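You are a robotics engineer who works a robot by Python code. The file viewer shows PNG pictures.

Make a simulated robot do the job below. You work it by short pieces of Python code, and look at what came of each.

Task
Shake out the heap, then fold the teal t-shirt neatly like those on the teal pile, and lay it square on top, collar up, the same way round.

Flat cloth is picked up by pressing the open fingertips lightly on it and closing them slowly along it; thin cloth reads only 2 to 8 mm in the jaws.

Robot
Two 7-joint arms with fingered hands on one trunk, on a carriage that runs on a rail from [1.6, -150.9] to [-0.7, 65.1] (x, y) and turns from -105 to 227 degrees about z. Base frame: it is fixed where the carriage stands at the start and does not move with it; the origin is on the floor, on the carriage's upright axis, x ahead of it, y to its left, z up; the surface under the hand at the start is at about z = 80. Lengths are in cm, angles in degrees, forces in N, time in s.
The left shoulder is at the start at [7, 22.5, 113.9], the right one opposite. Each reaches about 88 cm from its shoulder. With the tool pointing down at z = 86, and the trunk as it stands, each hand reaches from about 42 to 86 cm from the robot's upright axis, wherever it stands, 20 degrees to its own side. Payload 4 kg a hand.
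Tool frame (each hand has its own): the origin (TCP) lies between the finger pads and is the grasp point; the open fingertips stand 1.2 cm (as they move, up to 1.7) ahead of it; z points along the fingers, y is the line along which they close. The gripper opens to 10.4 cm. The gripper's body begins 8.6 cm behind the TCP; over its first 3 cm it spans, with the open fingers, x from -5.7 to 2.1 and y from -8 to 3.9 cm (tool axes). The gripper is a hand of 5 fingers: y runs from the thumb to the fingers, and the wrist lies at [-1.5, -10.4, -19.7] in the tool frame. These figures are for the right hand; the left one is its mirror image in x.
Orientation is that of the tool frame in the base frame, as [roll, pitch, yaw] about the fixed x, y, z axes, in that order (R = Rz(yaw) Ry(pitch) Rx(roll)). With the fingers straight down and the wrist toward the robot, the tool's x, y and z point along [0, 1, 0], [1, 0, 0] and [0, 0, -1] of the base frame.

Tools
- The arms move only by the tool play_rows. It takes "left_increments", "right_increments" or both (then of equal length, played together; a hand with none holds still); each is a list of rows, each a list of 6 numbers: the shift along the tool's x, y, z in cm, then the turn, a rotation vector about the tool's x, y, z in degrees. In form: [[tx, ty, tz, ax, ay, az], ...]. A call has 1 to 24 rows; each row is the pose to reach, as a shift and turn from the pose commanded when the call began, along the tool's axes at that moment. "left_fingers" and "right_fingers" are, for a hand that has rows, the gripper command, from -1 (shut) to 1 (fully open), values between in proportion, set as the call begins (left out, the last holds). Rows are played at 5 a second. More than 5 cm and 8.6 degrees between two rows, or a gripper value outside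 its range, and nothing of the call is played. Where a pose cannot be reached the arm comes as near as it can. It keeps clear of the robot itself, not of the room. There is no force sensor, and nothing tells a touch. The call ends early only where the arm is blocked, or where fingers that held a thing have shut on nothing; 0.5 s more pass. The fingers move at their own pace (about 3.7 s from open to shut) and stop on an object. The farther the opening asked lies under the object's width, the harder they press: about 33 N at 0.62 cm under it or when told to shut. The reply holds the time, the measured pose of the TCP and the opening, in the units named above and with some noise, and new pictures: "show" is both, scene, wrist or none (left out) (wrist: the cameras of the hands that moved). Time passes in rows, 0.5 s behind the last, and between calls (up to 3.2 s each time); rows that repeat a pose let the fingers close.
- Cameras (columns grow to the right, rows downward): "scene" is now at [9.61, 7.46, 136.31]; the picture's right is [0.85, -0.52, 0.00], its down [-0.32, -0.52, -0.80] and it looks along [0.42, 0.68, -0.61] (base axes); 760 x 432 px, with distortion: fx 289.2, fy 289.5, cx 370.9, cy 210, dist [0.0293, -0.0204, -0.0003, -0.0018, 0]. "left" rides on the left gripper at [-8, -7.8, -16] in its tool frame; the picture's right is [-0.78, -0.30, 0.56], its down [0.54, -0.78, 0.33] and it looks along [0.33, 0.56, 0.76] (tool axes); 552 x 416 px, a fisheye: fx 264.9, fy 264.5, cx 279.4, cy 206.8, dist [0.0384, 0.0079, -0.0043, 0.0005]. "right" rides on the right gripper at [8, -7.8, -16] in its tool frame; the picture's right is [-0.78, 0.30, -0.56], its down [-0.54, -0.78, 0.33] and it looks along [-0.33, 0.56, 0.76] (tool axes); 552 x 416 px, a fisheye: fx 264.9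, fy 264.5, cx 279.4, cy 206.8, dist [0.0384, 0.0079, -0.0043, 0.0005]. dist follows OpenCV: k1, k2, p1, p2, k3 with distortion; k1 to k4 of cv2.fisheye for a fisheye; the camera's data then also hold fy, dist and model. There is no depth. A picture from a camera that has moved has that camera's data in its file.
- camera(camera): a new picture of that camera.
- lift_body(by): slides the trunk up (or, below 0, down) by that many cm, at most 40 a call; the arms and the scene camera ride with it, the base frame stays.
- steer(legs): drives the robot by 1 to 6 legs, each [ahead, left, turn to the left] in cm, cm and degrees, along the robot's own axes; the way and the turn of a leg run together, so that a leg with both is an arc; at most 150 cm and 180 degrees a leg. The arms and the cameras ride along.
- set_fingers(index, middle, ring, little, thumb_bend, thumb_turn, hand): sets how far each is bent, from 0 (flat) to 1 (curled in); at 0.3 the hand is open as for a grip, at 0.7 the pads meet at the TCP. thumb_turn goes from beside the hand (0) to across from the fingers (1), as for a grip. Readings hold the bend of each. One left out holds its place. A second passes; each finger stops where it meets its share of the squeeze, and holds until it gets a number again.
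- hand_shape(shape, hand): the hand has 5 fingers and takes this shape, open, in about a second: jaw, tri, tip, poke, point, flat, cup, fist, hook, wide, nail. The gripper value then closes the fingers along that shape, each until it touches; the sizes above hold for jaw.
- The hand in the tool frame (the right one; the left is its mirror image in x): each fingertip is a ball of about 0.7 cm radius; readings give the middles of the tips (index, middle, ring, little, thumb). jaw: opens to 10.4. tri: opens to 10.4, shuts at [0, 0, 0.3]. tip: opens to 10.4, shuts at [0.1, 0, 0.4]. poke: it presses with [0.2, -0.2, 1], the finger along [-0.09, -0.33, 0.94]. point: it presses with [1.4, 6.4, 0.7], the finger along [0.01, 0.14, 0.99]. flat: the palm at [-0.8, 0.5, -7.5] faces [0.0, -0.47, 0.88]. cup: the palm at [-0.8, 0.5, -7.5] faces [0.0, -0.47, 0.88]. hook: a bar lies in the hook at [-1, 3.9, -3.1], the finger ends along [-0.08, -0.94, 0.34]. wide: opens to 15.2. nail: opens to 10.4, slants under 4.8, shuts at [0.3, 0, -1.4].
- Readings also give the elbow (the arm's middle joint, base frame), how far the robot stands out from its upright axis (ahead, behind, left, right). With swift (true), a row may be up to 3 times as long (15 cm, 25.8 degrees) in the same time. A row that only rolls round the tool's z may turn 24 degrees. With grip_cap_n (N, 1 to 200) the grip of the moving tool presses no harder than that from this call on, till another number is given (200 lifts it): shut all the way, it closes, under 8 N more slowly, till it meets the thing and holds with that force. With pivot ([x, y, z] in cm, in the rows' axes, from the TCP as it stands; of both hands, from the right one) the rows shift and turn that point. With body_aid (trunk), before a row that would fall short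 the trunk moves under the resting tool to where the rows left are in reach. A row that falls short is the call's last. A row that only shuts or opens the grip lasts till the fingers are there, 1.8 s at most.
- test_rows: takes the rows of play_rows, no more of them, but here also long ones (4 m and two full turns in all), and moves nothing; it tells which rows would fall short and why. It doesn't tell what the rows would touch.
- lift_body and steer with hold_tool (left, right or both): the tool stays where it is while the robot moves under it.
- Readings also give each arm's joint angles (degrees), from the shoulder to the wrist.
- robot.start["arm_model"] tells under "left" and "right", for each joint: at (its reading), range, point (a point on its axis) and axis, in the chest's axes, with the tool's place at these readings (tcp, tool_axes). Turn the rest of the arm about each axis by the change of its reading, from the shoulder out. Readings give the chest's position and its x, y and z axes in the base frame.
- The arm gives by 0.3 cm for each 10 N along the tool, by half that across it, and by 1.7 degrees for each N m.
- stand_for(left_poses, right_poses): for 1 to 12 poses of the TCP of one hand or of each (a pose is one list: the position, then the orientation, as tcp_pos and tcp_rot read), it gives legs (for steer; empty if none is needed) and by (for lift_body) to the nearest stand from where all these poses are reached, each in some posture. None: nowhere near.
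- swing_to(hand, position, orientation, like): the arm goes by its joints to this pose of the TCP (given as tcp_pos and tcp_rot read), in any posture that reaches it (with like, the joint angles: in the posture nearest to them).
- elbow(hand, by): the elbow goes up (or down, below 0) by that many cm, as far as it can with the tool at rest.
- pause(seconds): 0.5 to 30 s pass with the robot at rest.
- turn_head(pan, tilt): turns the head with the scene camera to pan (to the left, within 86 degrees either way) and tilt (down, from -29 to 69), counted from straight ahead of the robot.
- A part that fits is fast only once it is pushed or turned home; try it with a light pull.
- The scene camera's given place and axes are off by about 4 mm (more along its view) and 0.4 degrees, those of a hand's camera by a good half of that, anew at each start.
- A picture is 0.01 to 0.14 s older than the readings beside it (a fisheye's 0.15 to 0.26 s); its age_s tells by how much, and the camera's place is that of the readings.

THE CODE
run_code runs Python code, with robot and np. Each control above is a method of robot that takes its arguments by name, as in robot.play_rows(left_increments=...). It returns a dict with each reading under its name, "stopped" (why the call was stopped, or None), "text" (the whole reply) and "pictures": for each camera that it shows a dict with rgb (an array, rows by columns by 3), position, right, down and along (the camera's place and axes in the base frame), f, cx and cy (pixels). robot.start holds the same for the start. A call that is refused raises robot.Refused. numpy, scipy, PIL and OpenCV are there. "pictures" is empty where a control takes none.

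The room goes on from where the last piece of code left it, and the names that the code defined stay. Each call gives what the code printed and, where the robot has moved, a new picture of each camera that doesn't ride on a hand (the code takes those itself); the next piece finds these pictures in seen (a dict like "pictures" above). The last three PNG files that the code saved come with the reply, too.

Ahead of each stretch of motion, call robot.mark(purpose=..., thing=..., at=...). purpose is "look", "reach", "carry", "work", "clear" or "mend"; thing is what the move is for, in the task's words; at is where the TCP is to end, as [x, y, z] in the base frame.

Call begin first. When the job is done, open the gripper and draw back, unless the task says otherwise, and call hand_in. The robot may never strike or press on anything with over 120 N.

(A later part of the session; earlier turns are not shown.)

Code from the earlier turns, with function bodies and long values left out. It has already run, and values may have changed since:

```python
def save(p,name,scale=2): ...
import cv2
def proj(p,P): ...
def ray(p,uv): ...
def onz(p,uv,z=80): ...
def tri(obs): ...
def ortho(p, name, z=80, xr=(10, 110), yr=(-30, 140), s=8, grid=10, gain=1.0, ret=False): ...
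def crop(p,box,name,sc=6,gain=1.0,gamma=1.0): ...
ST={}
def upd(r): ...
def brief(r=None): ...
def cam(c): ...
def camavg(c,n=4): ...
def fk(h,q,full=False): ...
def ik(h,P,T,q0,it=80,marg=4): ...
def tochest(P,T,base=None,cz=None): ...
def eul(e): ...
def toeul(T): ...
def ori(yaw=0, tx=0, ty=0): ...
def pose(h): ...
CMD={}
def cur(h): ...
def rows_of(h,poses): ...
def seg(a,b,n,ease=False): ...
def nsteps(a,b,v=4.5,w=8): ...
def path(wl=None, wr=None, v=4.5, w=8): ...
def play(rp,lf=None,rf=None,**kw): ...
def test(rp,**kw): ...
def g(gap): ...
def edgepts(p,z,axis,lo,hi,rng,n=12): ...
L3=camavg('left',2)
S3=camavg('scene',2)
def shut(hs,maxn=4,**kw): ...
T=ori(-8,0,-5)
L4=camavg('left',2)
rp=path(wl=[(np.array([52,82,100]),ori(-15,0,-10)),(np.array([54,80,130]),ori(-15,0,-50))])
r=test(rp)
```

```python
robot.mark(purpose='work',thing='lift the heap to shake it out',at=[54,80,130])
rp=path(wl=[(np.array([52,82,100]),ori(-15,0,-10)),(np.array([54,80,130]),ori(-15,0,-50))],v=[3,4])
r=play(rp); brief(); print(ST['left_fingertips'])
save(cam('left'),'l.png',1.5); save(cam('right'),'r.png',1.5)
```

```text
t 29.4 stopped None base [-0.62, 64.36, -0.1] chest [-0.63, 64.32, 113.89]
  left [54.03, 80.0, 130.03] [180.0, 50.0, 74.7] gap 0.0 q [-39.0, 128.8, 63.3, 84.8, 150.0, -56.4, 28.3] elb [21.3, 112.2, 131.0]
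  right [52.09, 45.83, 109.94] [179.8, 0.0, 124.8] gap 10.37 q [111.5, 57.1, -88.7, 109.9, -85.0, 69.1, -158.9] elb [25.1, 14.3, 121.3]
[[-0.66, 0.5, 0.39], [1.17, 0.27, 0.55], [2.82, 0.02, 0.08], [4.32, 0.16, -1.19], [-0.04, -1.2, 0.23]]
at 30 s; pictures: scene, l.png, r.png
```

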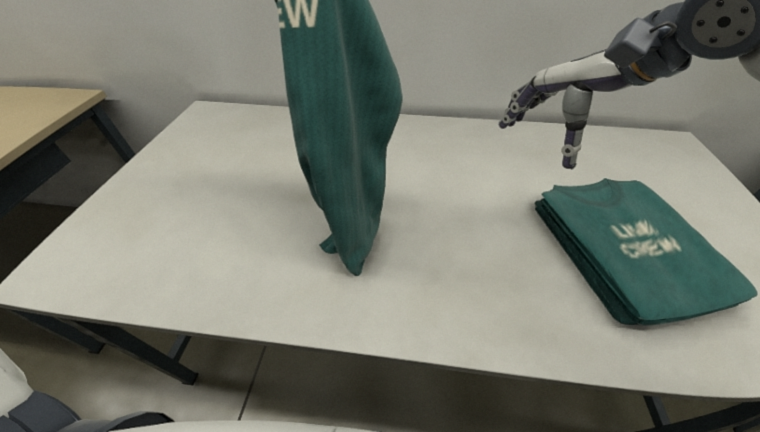

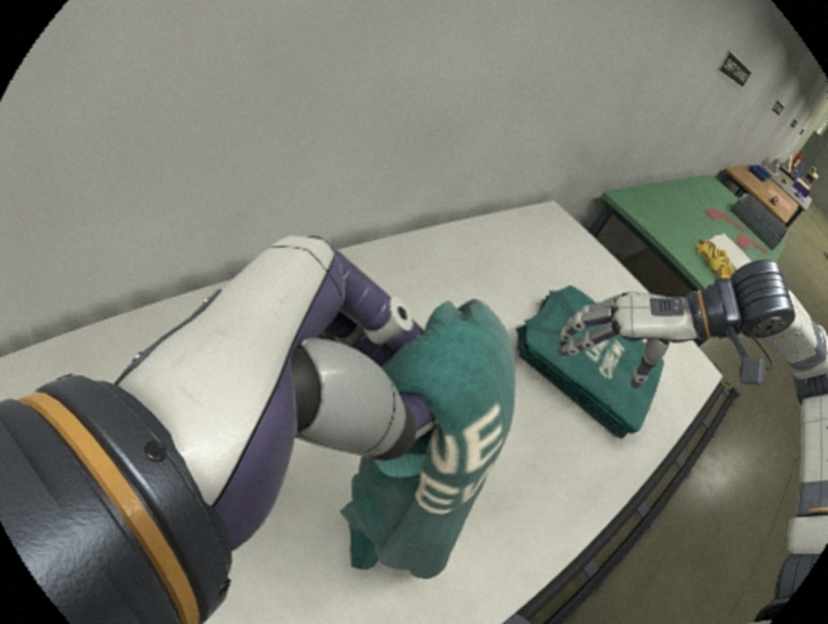

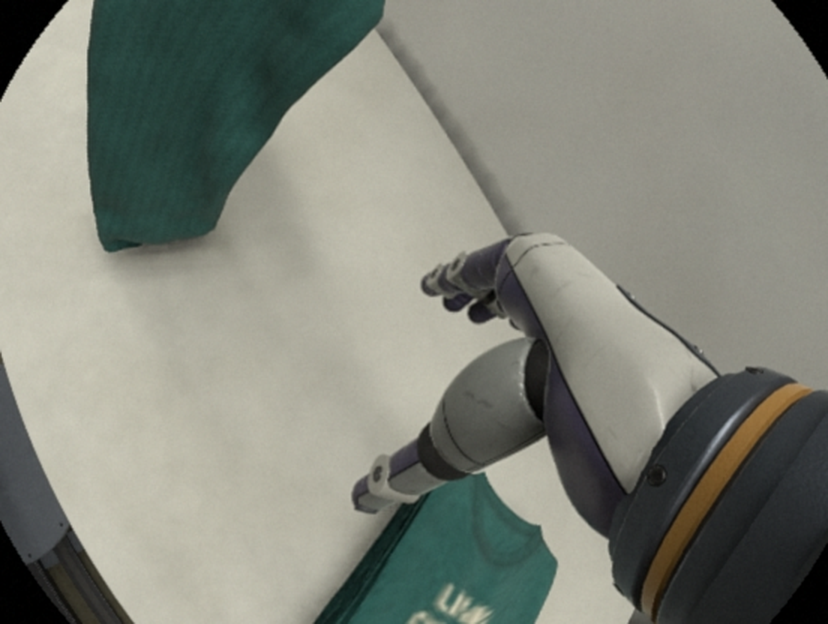

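```python
robot.mark(purpose='work',thing='lift the t-shirt clear of the table',at=[54,80,150])
r=upd(robot.lift_body(by=20)); CMD.clear(); brief()
r=upd(robot.turn_head(pan=14,tilt=32))
S5=camavg('scene',3); L5=camavg('left',2); R5=camavg('right',2)
crop(S5,(220,0,520,432),'c1.png',2.6,gamma=0.7)
save(L5,'l.png',1.5); save(R5,'r.png',1.5)
```

```text
t 33.0 stopped None base [-0.62, 64.36, -0.1] chest [-0.59, 64.33, 133.87]
  left [54.12, 79.97, 149.91] [180.0, 50.0, 74.7] gap 0.0 q [-39.7, 128.6, 64.3, 84.9, 149.2, -56.5, 28.7] elb [21.5, 112.3, 150.7]
  right [52.15, 45.77, 129.84] [179.9, 0.0, 124.8] gap 10.37 q [112.1, 57.2, -89.5, 109.9, -84.8, 68.7, -159.0] elb [25.0, 14.3, 141.4]
at 35 s; pictures: scene, c1.png, l.png, r.png
```

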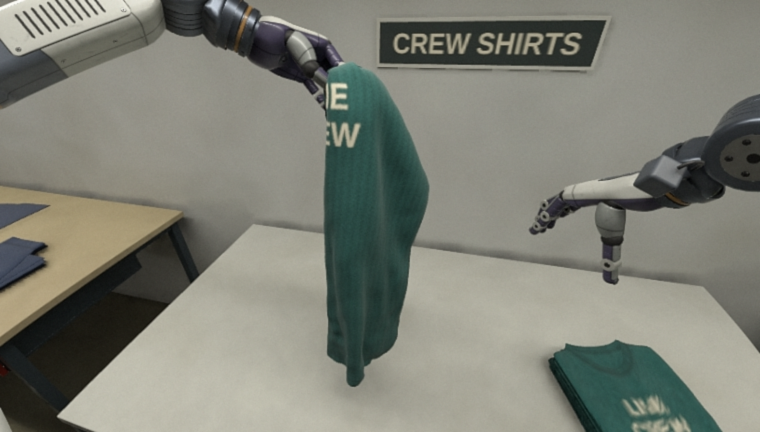

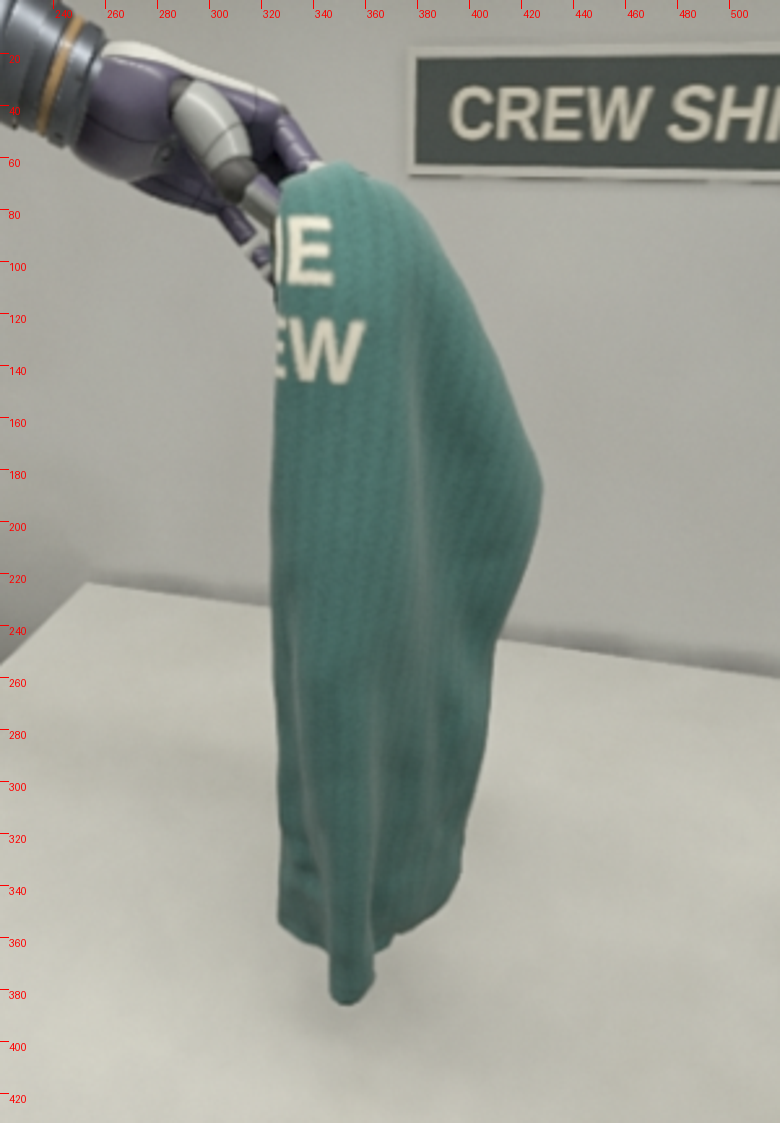

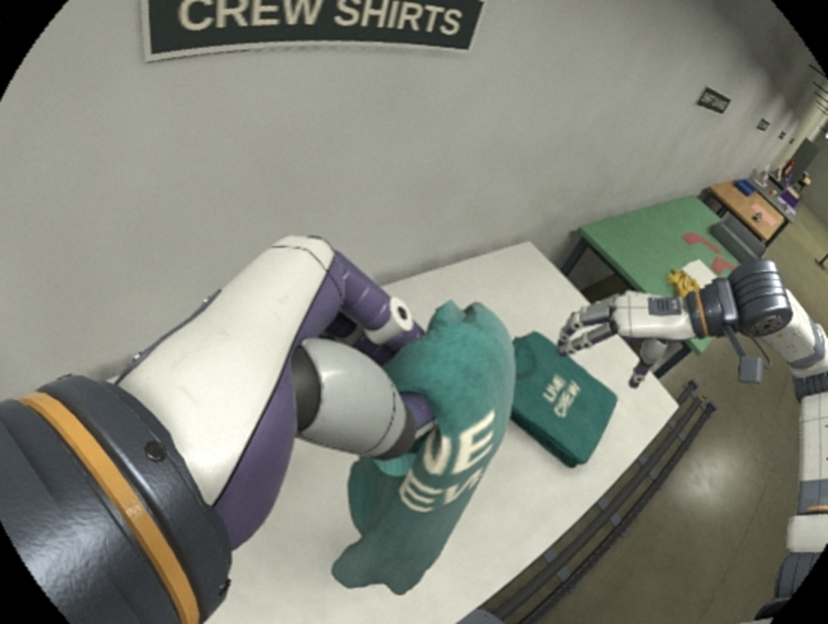

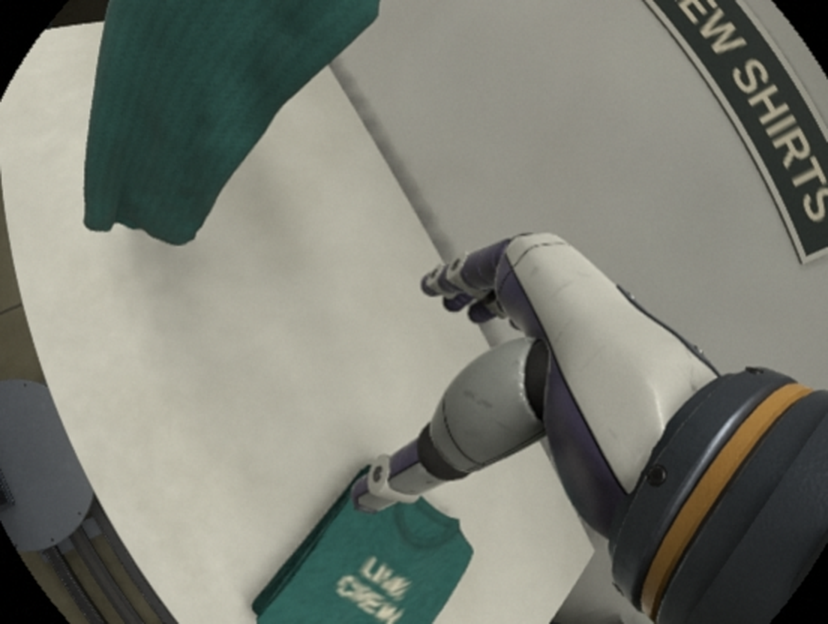

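```python
print(tri([(S5,(428,185)),(R5,(252,7))]), tri([(S5,(352,385)),(R5,(64,153))]))
P,T=cur('left')
A=(P+np.array([5,0,8]),ori(-15,10,-50)); B=(P+np.array([-3,0,-4]),ori(-15,-8,-50))
sh={'left':[A,A,B,B,A,A,B,B,A,A,B,B,(P,T),(P,T)]}
r=test(sh,swift=True)
r=test(path(wl=[(np.array([58,76,146]),ori(75,0,-50))]))
```

```text
(array([ 59.8904634 ,  67.75886866, 134.15269832]), array([0.2, 0.2])) (array([42.21127567, 77.50217677, 96.90962687]), array([0.1, 0.1]))
every row is in reach
left fingertips at the last pose, as now bent (base frame): [[54.3, 79.0, 150.2], [54.4, 80.2, 148.7], [54.4, 81.6, 147.8], [55.1, 83.5, 147.5], [52.8, 80.1, 149.8]]
left hand would fall short: row 12 (row 12: joint 2 at its end (1 is at the shoulder); short by 0.8 cm and 10.0 degrees; another posture of the arm reaches the last pose; with body_aid the robot looks for a place from which the rows are in reach)
left fingertips at the last pose, as now bent (base frame): [[58.9, 76.3, 146.2], [57.7, 76.4, 144.7], [56.3, 76.5, 143.8], [54.4, 77.2, 143.5], [57.9, 74.8, 145.8]]
at 35 s; pictures: scene
```

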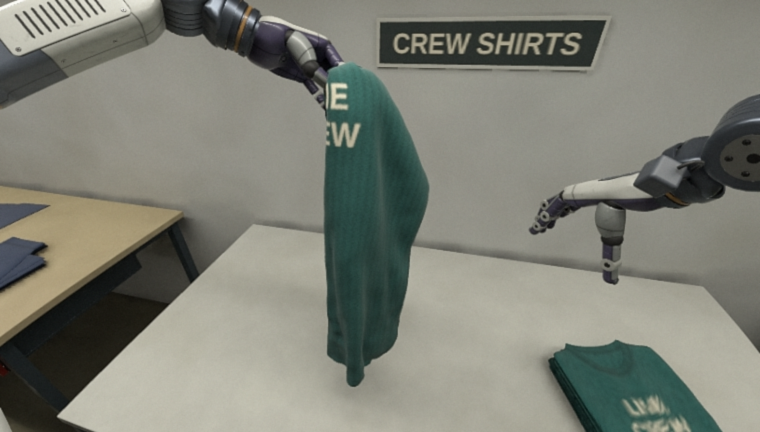

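```python
robot.mark(purpose='work',thing='shake out the t-shirt',at=[54,80,150])
r=play(sh,swift=True); brief(); print(ST['left_fingertips'])
S5=camavg('scene',3); L5=camavg('left',2); R5=camavg('right',2)
crop(S5,(220,0,520,432),'c1.png',2.6,gamma=0.7)
crop(L5,(170,160,400,416),'c2.png',4,gamma=0.7); save(R5,'r.png',1.5)
```

```text
t 38.3 stopped None base [-0.62, 64.36, -0.1] chest [-0.63, 64.31, 133.81]
  left [54.04, 79.97, 150.0] [-179.9, 50.0, 74.9] gap 0.0 q [-43.9, 127.6, 71.1, 84.8, 144.4, -58.3, 31.9] elb [22.2, 112.6, 149.4]
  right [52.1, 45.82, 129.93] [179.8, 0.0, 124.8] gap 10.37 q [112.2, 57.1, -89.4, 109.8, -84.7, 68.8, -159.0] elb [25.0, 14.4, 141.4]
[[-0.66, 0.5, 0.39], [1.17, 0.27, 0.55], [2.73, -0.01, 0.08], [4.32, 0.16, -1.19], [-0.01, -1.05, 0.28]]
at 39 s; pictures: scene, c1.png, c2.png, r.png
```

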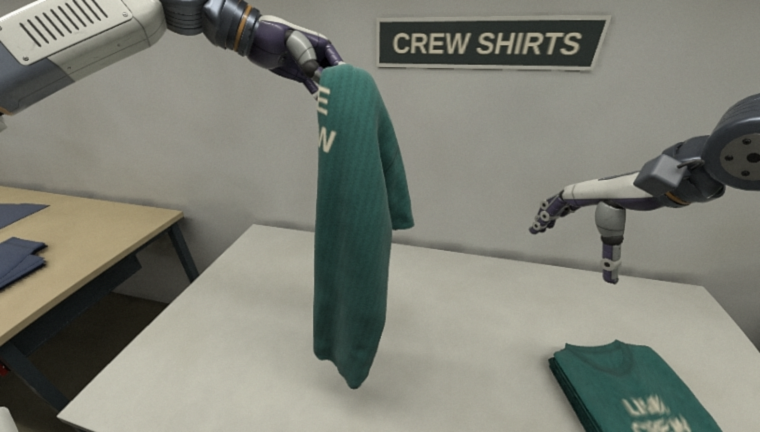

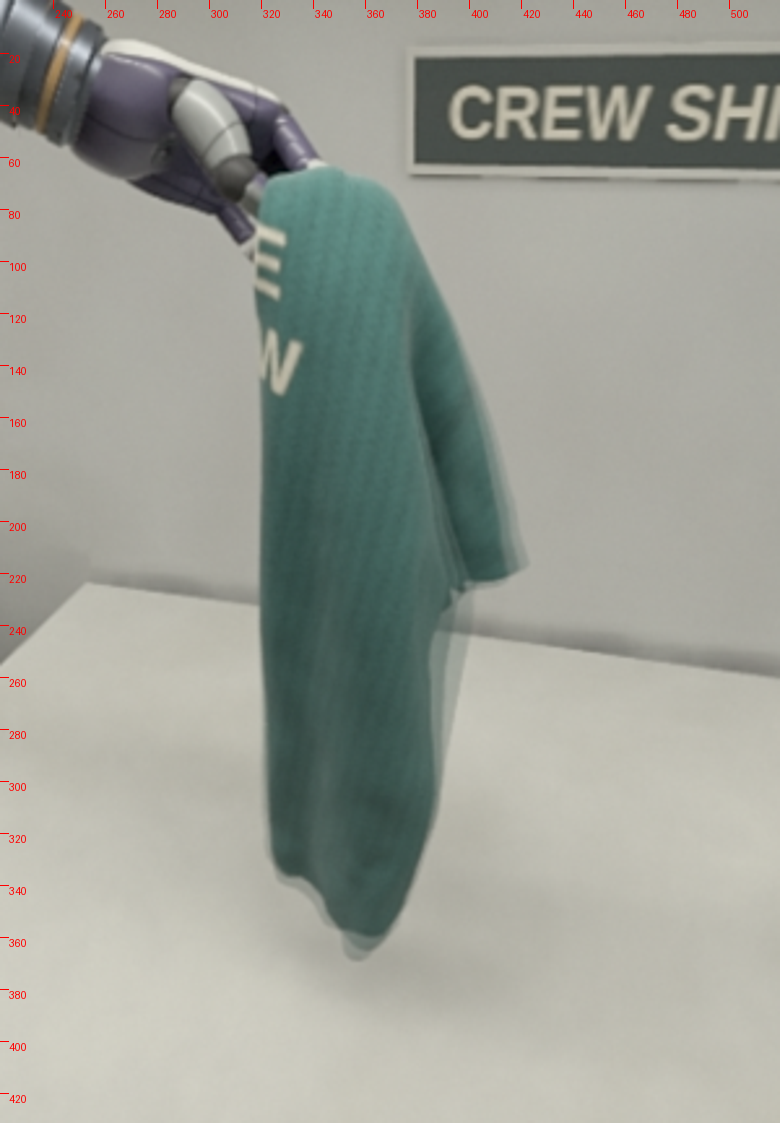

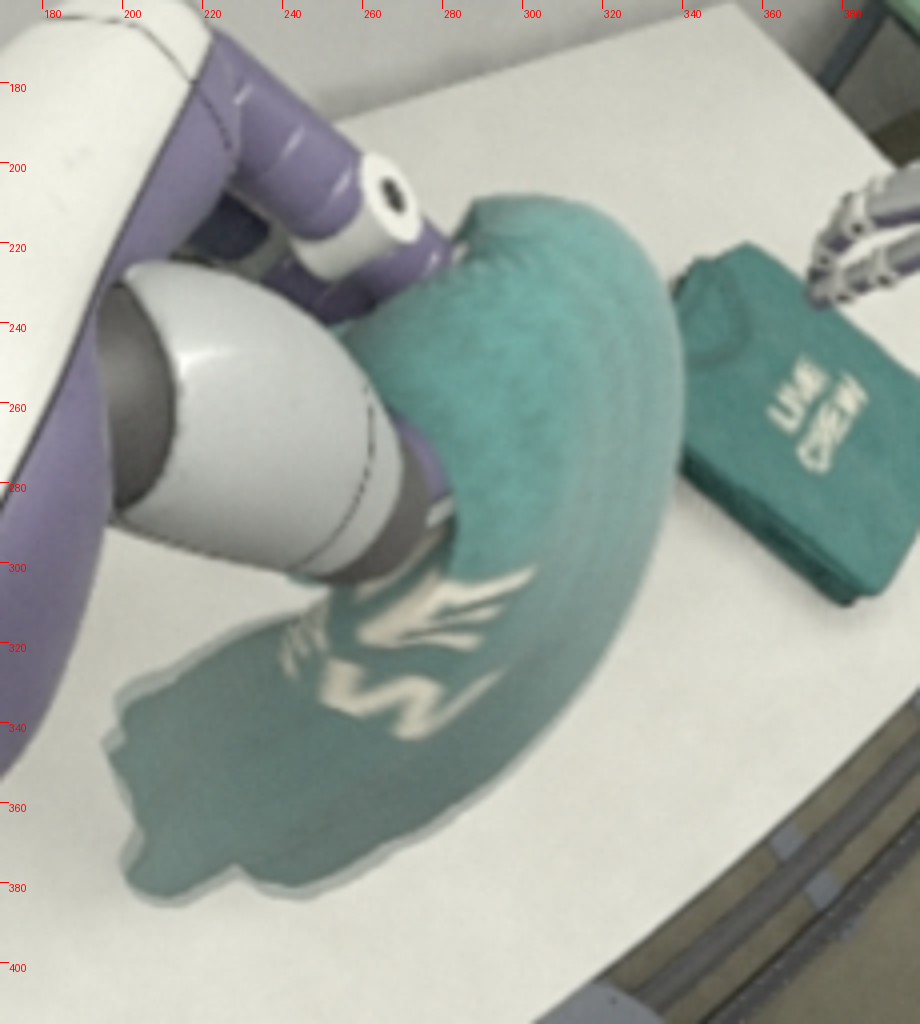

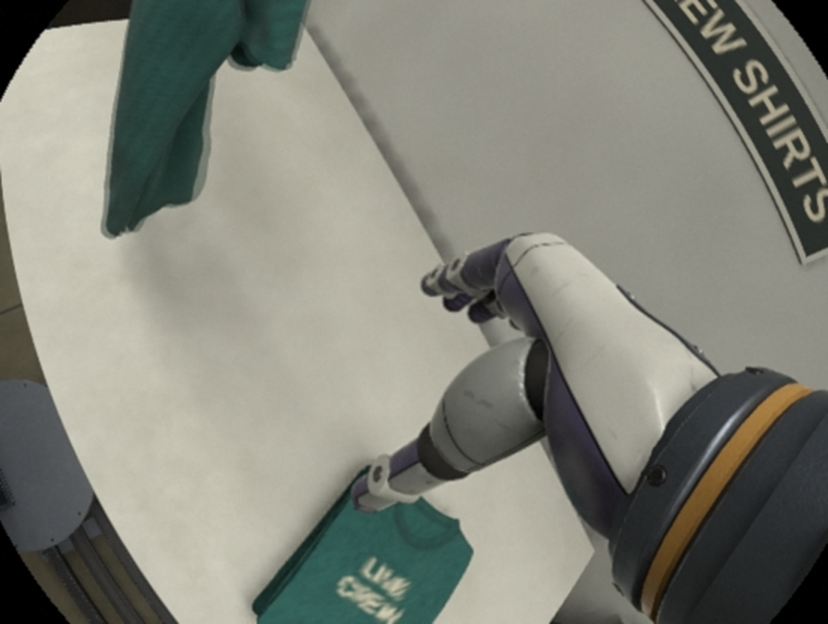

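```python
tgt=(np.array([62,56,138]),ori(35,0,60))
rp=path(wr=[tgt])
r=test(rp)
if 'every row' in r['text']:
    robot.mark(purpose='reach',thing="t-shirt's free shoulder",at=[60,72,138])
    r=play(rp); brief()
    S6=camavg('scene',2); R6=camavg('right',2)
    crop(S6,(220,0,520,432),'c1.png',2.6,gamma=0.7)
    crop(R6,(0,0,552,416),'c2.png',2.5,gamma=0.7)
```

```text
every row is in reach
right fingertips at the last pose, as now bent (base frame): [[66.3, 60.0, 138.4], [66.8, 59.4, 136.9], [67.5, 58.5, 135.6], [68.7, 56.4, 135.2], [57.0, 53.0, 137.9]]
t 45.3 stopped None base [-0.62, 64.36, -0.1] chest [-0.66, 64.33, 133.78]
  left [54.0, 79.98, 150.0] [-179.9, 50.0, 74.9] gap 0.0 q [-43.9, 127.6, 71.1, 84.7, 144.4, -58.4, 31.9] elb [22.2, 112.6, 149.4]
  right [61.91, 56.25, 138.02] [-179.6, -60.1, 124.7] gap 10.37 q [95.2, 34.4, -74.9, 60.4, -39.4, 70.5, -168.2] elb [35.3, 24.2, 137.0]
at 46 s; pictures: scene, c1.png, c2.png
```

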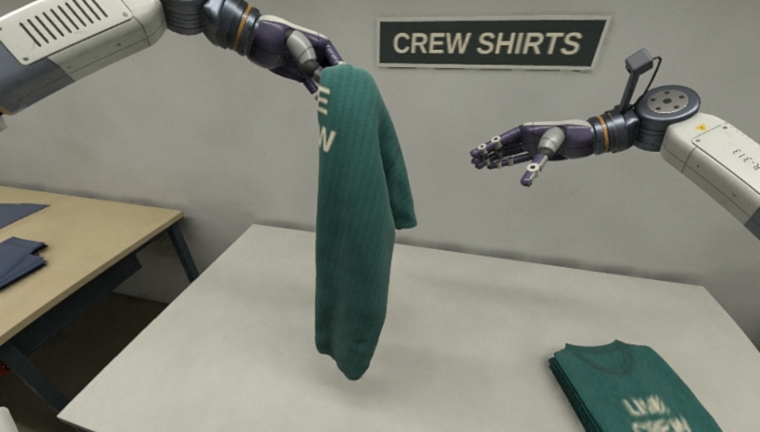

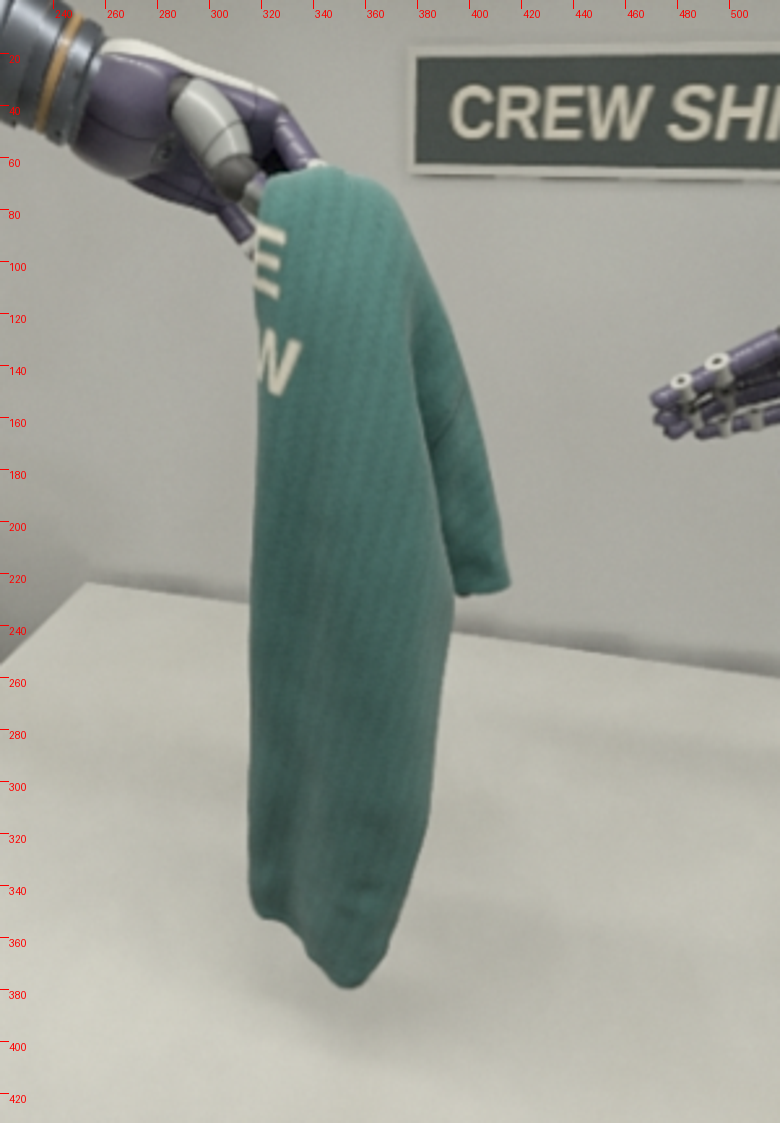

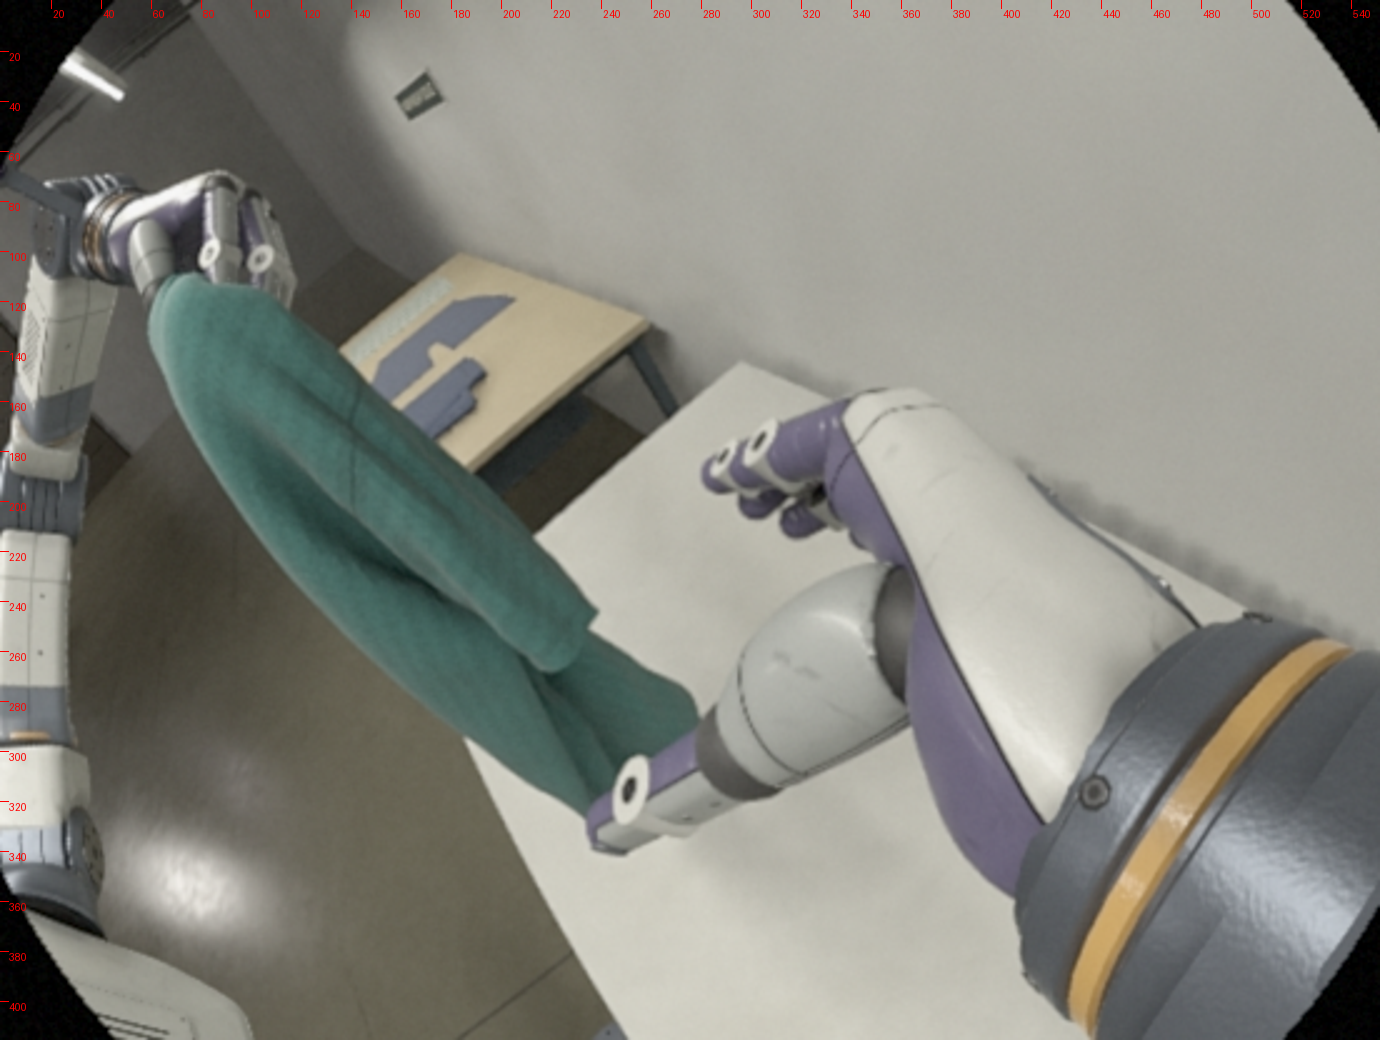

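```python
S6=camavg('scene',3); R6=camavg('right',3); L6=camavg('left',1); S6b=cam('scene')
print(np.abs(S6['rgb']-S6b['rgb'])[60:400,300:430].mean())
def enh(p,box,name,sc=6,lo=2,hi=98,sig=0):
    a=p['rgb'].astype(np.float32); x0,y0,x1,y1=box
    c=a[y0:y1,x0:x1]; m=(c[...,1]>c[...,0]*1.25+2)
    G=c.mean(-1); l,h=np.percentile(G[m],[lo,hi]) if m.sum()>20 else (G.min(),G.max())
    q=dict(p); Gf=a.mean(-1)
    if sig: Gf=Gf+1.5*(Gf-cv2.GaussianBlur(Gf,(0,0),sig))
    o=np.clip((Gf-l)/(h-l)*200+25,0,255); q['rgb']=np.stack([o]*3,-1)
    crop(q,box,name,sc)
enh(R6,(55,100,255,285),'c1.png',6); enh(S6,(345,55,430,240),'c2.png',6)
```

```text
1.018748114630468
at 47 s; pictures: c1.png, c2.png
```

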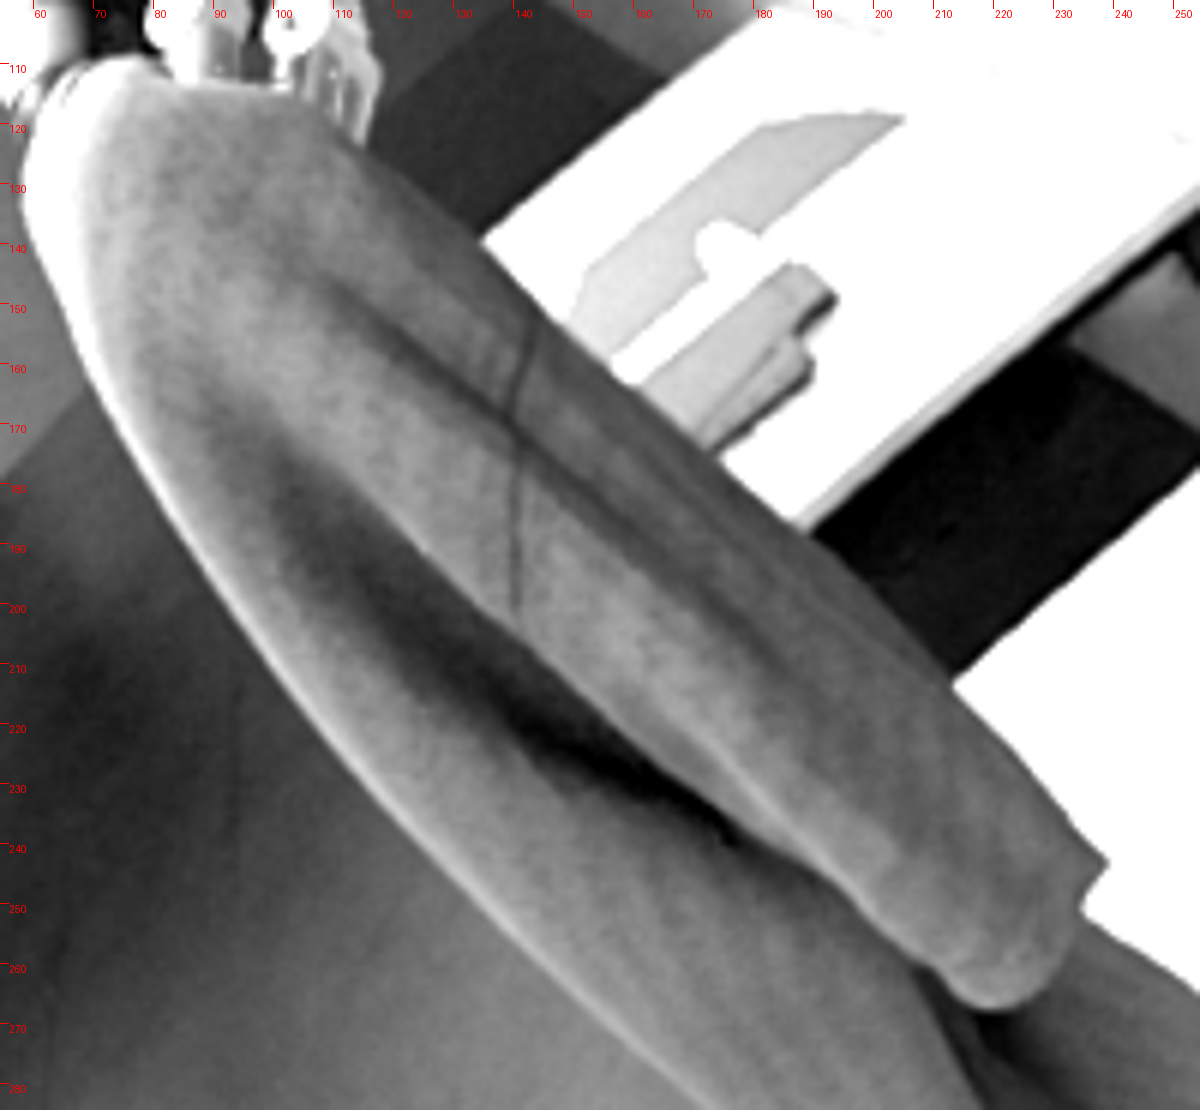

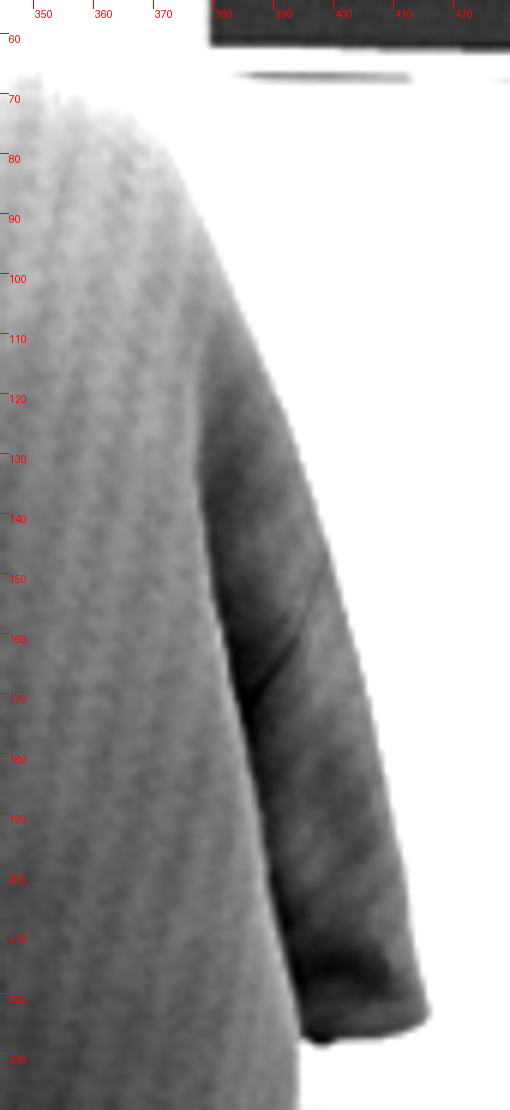

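```python
def best(pa,uva,pb,curve,n=60):
    c=np.array(curve,float); t=np.linspace(0,len(c)-1,n)
    pts=np.stack([np.interp(t,range(len(c)),c[:,0]),np.interp(t,range(len(c)),c[:,1])],-1)
    rs=[tri([(pa,uva),(pb,tuple(q))]) for q in pts]
    ds=[np.linalg.norm(proj(pb,X)-q) for (X,_),q in zip(rs,pts)]
    i=int(np.argmin(ds)); return rs[i][0].round(1),pts[i].round(1),round(ds[i],2)
seam=[(143.5,152),(141,162),(139,170),(141,176),(140,190),(140,204)]
for uv in[(398.5,147),(396,156),(393,163),(388,169)]: print(uv,best(S6,uv,R6,seam))
print(best(S6,(415.5,223),R6,[(210,261),(218,267),(228,263),(234,251),(238,243)]))
print(best(S6,(398,228),R6,[(210,261),(218,267),(228,263),(234,251),(238,243)]))
print(R6['position'],S6['position'])
for uv in[(143.5,152),(238,243),(104,116)]:
    d=ray(R6,uv); print(uv,[ ((R6['position']+t*d).round(1).tolist(),proj(S6,R6['position']+t*d).round(0).tolist()) for t in(30,33,36,39,42,45,48)])
```

```text
(398.5, 147) (array([ 55.4,  72.7, 141.9]), array([140. , 190.9]), np.float64(0.23))
(396, 156) (array([ 54.4,  72.8, 140.8]), array([140. , 202.8]), np.float64(0.12))
(393, 163) (array([ 54. ,  73.3, 140.1]), array([140., 204.]), np.float64(2.83))
(388, 169) (array([ 53.7,  74.1, 139.5]), array([140., 204.]), np.float64(5.14))
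(array([ 55.7,  69.1, 128.4]), array([218.2, 266.9]), np.float64(0.66))
(array([ 55.1,  71.9, 127.1]), array([212.2, 262.6]), np.float64(0.1))
[ 61.26  43.77 152.96] [ 13.24  66.53 157.03]
(143.5, 152) [([58.7, 72.6, 145.1], [403.0, 120.0]), ([58.4, 75.5, 144.3], [385.0, 124.0]), ([58.1, 78.4, 143.5], [367.0, 128.0]), ([57.9, 81.3, 142.8], [349.0, 132.0]), ([57.6, 84.1, 142.0], [332.0, 136.0]), ([57.4, 87.0, 141.2], [316.0, 140.0]), ([57.1, 89.9, 140.4], [300.0, 144.0])]
(238, 243) [([60.1, 65.7, 132.5], [439.0, 192.0]), ([60.0, 67.9, 130.5], [425.0, 201.0]), ([59.9, 70.1, 128.4], [412.0, 209.0]), ([59.7, 72.3, 126.4], [400.0, 217.0]), ([59.6, 74.5, 124.3], [388.0, 225.0]), ([59.5, 76.7, 122.3], [377.0, 232.0]), ([59.4, 78.8, 120.2], [367.0, 239.0])]
(104, 116) [([57.9, 73.5, 150.7], [399.0, 81.0]), ([57.5, 76.5, 150.5], [378.0, 82.0]), ([57.2, 79.4, 150.3], [357.0, 83.0]), ([56.8, 82.4, 150.0], [337.0, 85.0]), ([56.5, 85.4, 149.8], [318.0, 86.0]), ([56.2, 88.4, 149.6], [299.0, 87.0]), ([55.8, 91.3, 149.4], [280.0, 88.0])]
at 47 s; pictures: none, as the robot has not moved
```

```python
for yl,ty in((-60,-50),(-60,-35),(-75,-35)):
    print(yl,ty); r=test(path(wl=[(np.array([52,78,150]),ori(yl,0,ty))]))
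for yr,ty in((45,60),(55,60),(55,75),(45,80)):
    print(yr,ty); r=test(path(wr=[(np.array([58,66,141]),ori(yr,0,ty))]))
    P,T=tochest([53,71,141],ori(yr,0,ty)); print(ik('right',P,T,ST['right_joint angles']))
```

```text
-60 -50
every row is in reach
left fingertips at the last pose, as now bent (base frame): [[51.5, 77.2, 150.2], [52.4, 77.9, 148.7], [53.4, 78.9, 147.8], [55.2, 79.7, 147.5], [51.2, 78.8, 149.8]]
-60 -35
every row is in reach
left fingertips at the last pose, as now bent (base frame): [[51.4, 77.1, 150.0], [52.6, 78.1, 148.8], [53.9, 79.1, 148.3], [55.7, 80.0, 148.5], [51.2, 78.9, 149.8]]
-75 -35
left hand would fall short: row 7, 8 (row 7: joint 2 at its end (1 is at the shoulder); short by 0.4 cm and 9.0 degrees; another posture of the arm reaches the last pose; with body_aid the robot looks for a place from which the rows are in reach)
left fingertips at the last pose, as now bent (base frame): [[51.2, 77.3, 150.0], [52.6, 77.9, 148.8], [54.1, 78.6, 148.3], [56.0, 78.9, 148.5], [51.5, 79.0, 149.8]]
45 60
every row is in reach
right fingertips at the last pose, as now bent (base frame): [[61.5, 70.7, 141.4], [62.2, 70.2, 139.9], [63.0, 69.4, 138.6], [64.6, 67.6, 138.2], [53.6, 62.1, 140.9]]
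(array([  98.60695835,   25.37159768,  -75.93862134,   74.49301307,
        -40.3352261 ,   60.13257658, -157.71081856]), np.float64(0.011458035659055543))
55 60
every row is in reach
right fingertips at the last pose, as now bent (base frame): [[60.7, 71.3, 141.4], [61.4, 70.9, 139.9], [62.4, 70.2, 138.6], [64.2, 68.7, 138.2], [54.3, 61.5, 140.9]]
(array([  97.59828305,   18.98590558,  -73.62016076,   62.94272445,
        -36.22060575,   72.46439258, -167.19913053]), np.float64(0.01027034347158511))
55 75
every row is in reach
right fingertips at the last pose, as now bent (base frame): [[60.8, 71.2, 141.5], [61.1, 71.1, 139.8], [61.8, 70.6, 138.3], [63.5, 69.2, 137.3], [54.3, 61.5, 141.0]]
(array([  91.05390039,   19.4683696 ,  -70.58182327,   62.97809244,
        -28.53818203,   70.57239675, -164.98563315]), np.float64(0.006900951082559629))
45 80
every row is in reach
right fingertips at the last pose, as now bent (base frame): [[61.7, 70.6, 141.5], [61.9, 70.5, 139.9], [62.3, 70.0, 138.2], [63.7, 68.4, 137.1], [53.6, 62.1, 141.0]]
(array([  88.2350183 ,   26.50974554,  -70.60527908,   75.87742395,
        -29.72407409,   55.21644642, -158.06777148]), np.float64(0.007619250254220459))
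at 47 s; pictures: scene
```

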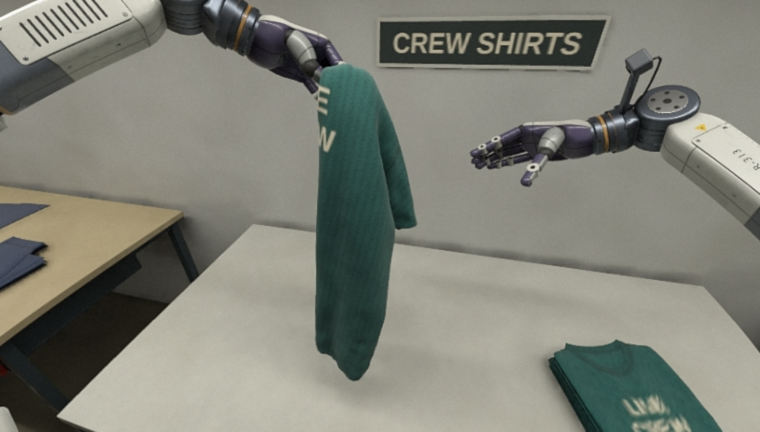

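```python
robot.mark(purpose='reach',thing="t-shirt's free shoulder",at=[53,72,142])
a=cur('left'); b=(np.array([52,78,150]),ori(-60,0,-50))
rp={'left':seg(a,b,10,True),'right':seg(cur('right'),(np.array([61,60,139]),ori(48,0,68)),10,True)}
r=play(rp); brief()
S7=camavg('scene',2); R7=camavg('right',2)
crop(S7,(250,0,550,432),'c1.png',2.6,gamma=0.7)
crop(R7,(0,40,400,416),'c2.png',3,gamma=0.7)
```

```text
t 49.7 stopped None base [-0.62, 64.36, -0.1] chest [-0.62, 64.34, 133.94]
  left [52.09, 78.13, 150.01] [179.8, 50.3, 32.0] gap 0.0 q [-61.2, 146.6, 86.0, 52.1, 161.4, -96.4, -2.4] elb [32.3, 103.9, 148.0]
  right [60.89, 60.17, 138.98] [-179.2, -68.0, 137.3] gap 10.37 q [91.6, 21.8, -66.1, 44.6, -37.2, 85.1, -172.7] elb [38.6, 30.9, 135.7]
at 50 s; pictures: scene, c1.png, c2.png
```

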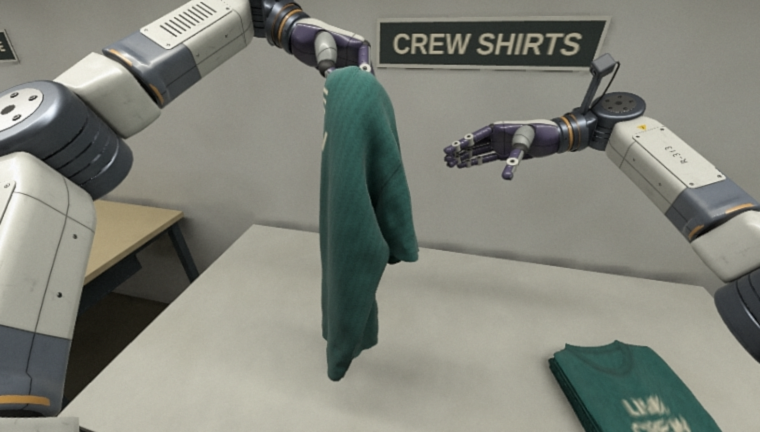

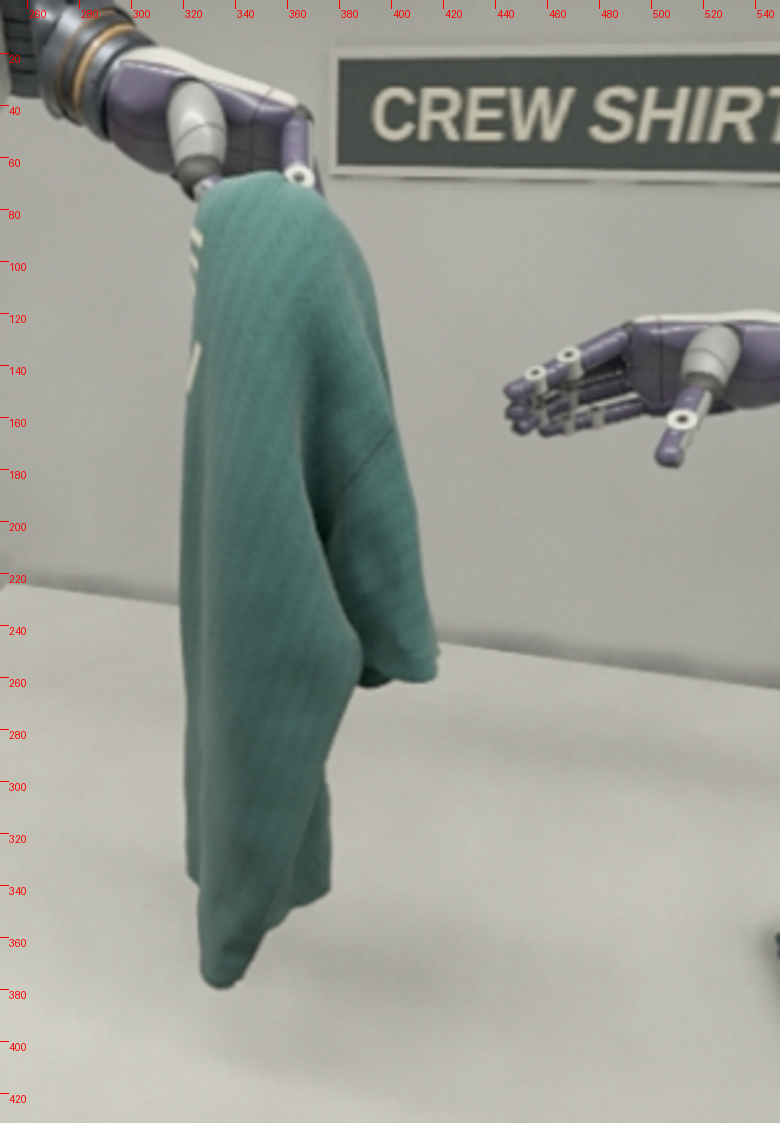

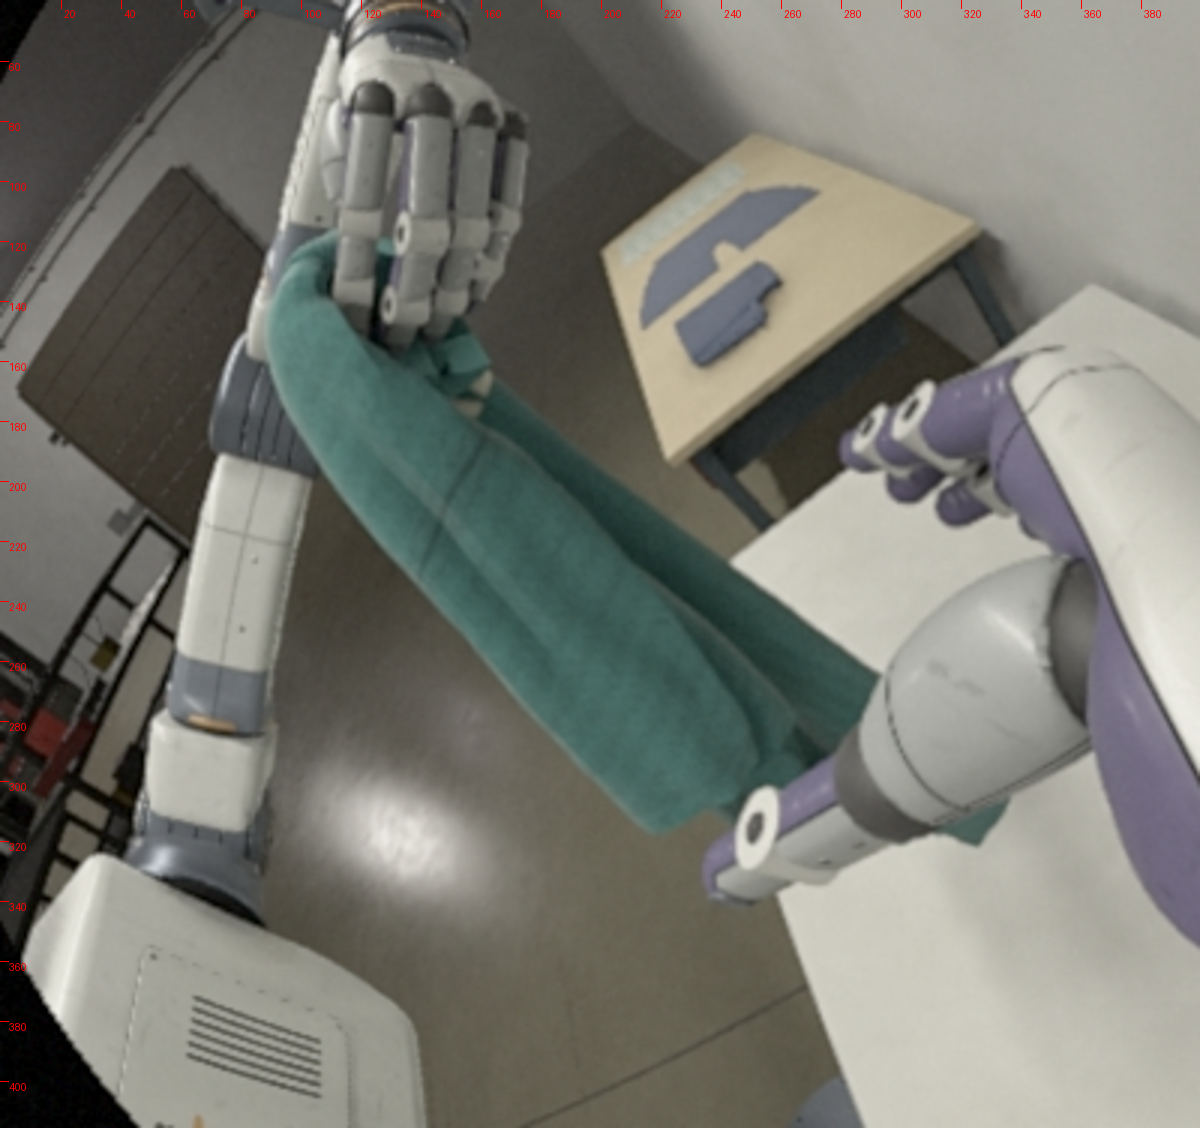

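```python
S7=camavg('scene',3); R7=camavg('right',4)
enh(R7,(85,110,275,325),'c1.png',5.5); crop(R7,(85,110,205,250),'c2.png',8,gamma=0.8,gain=1.3); enh(S7,(345,55,430,275),'c3.png',5)
```

```text
at 50 s; pictures: c1.png, c2.png, c3.png
```

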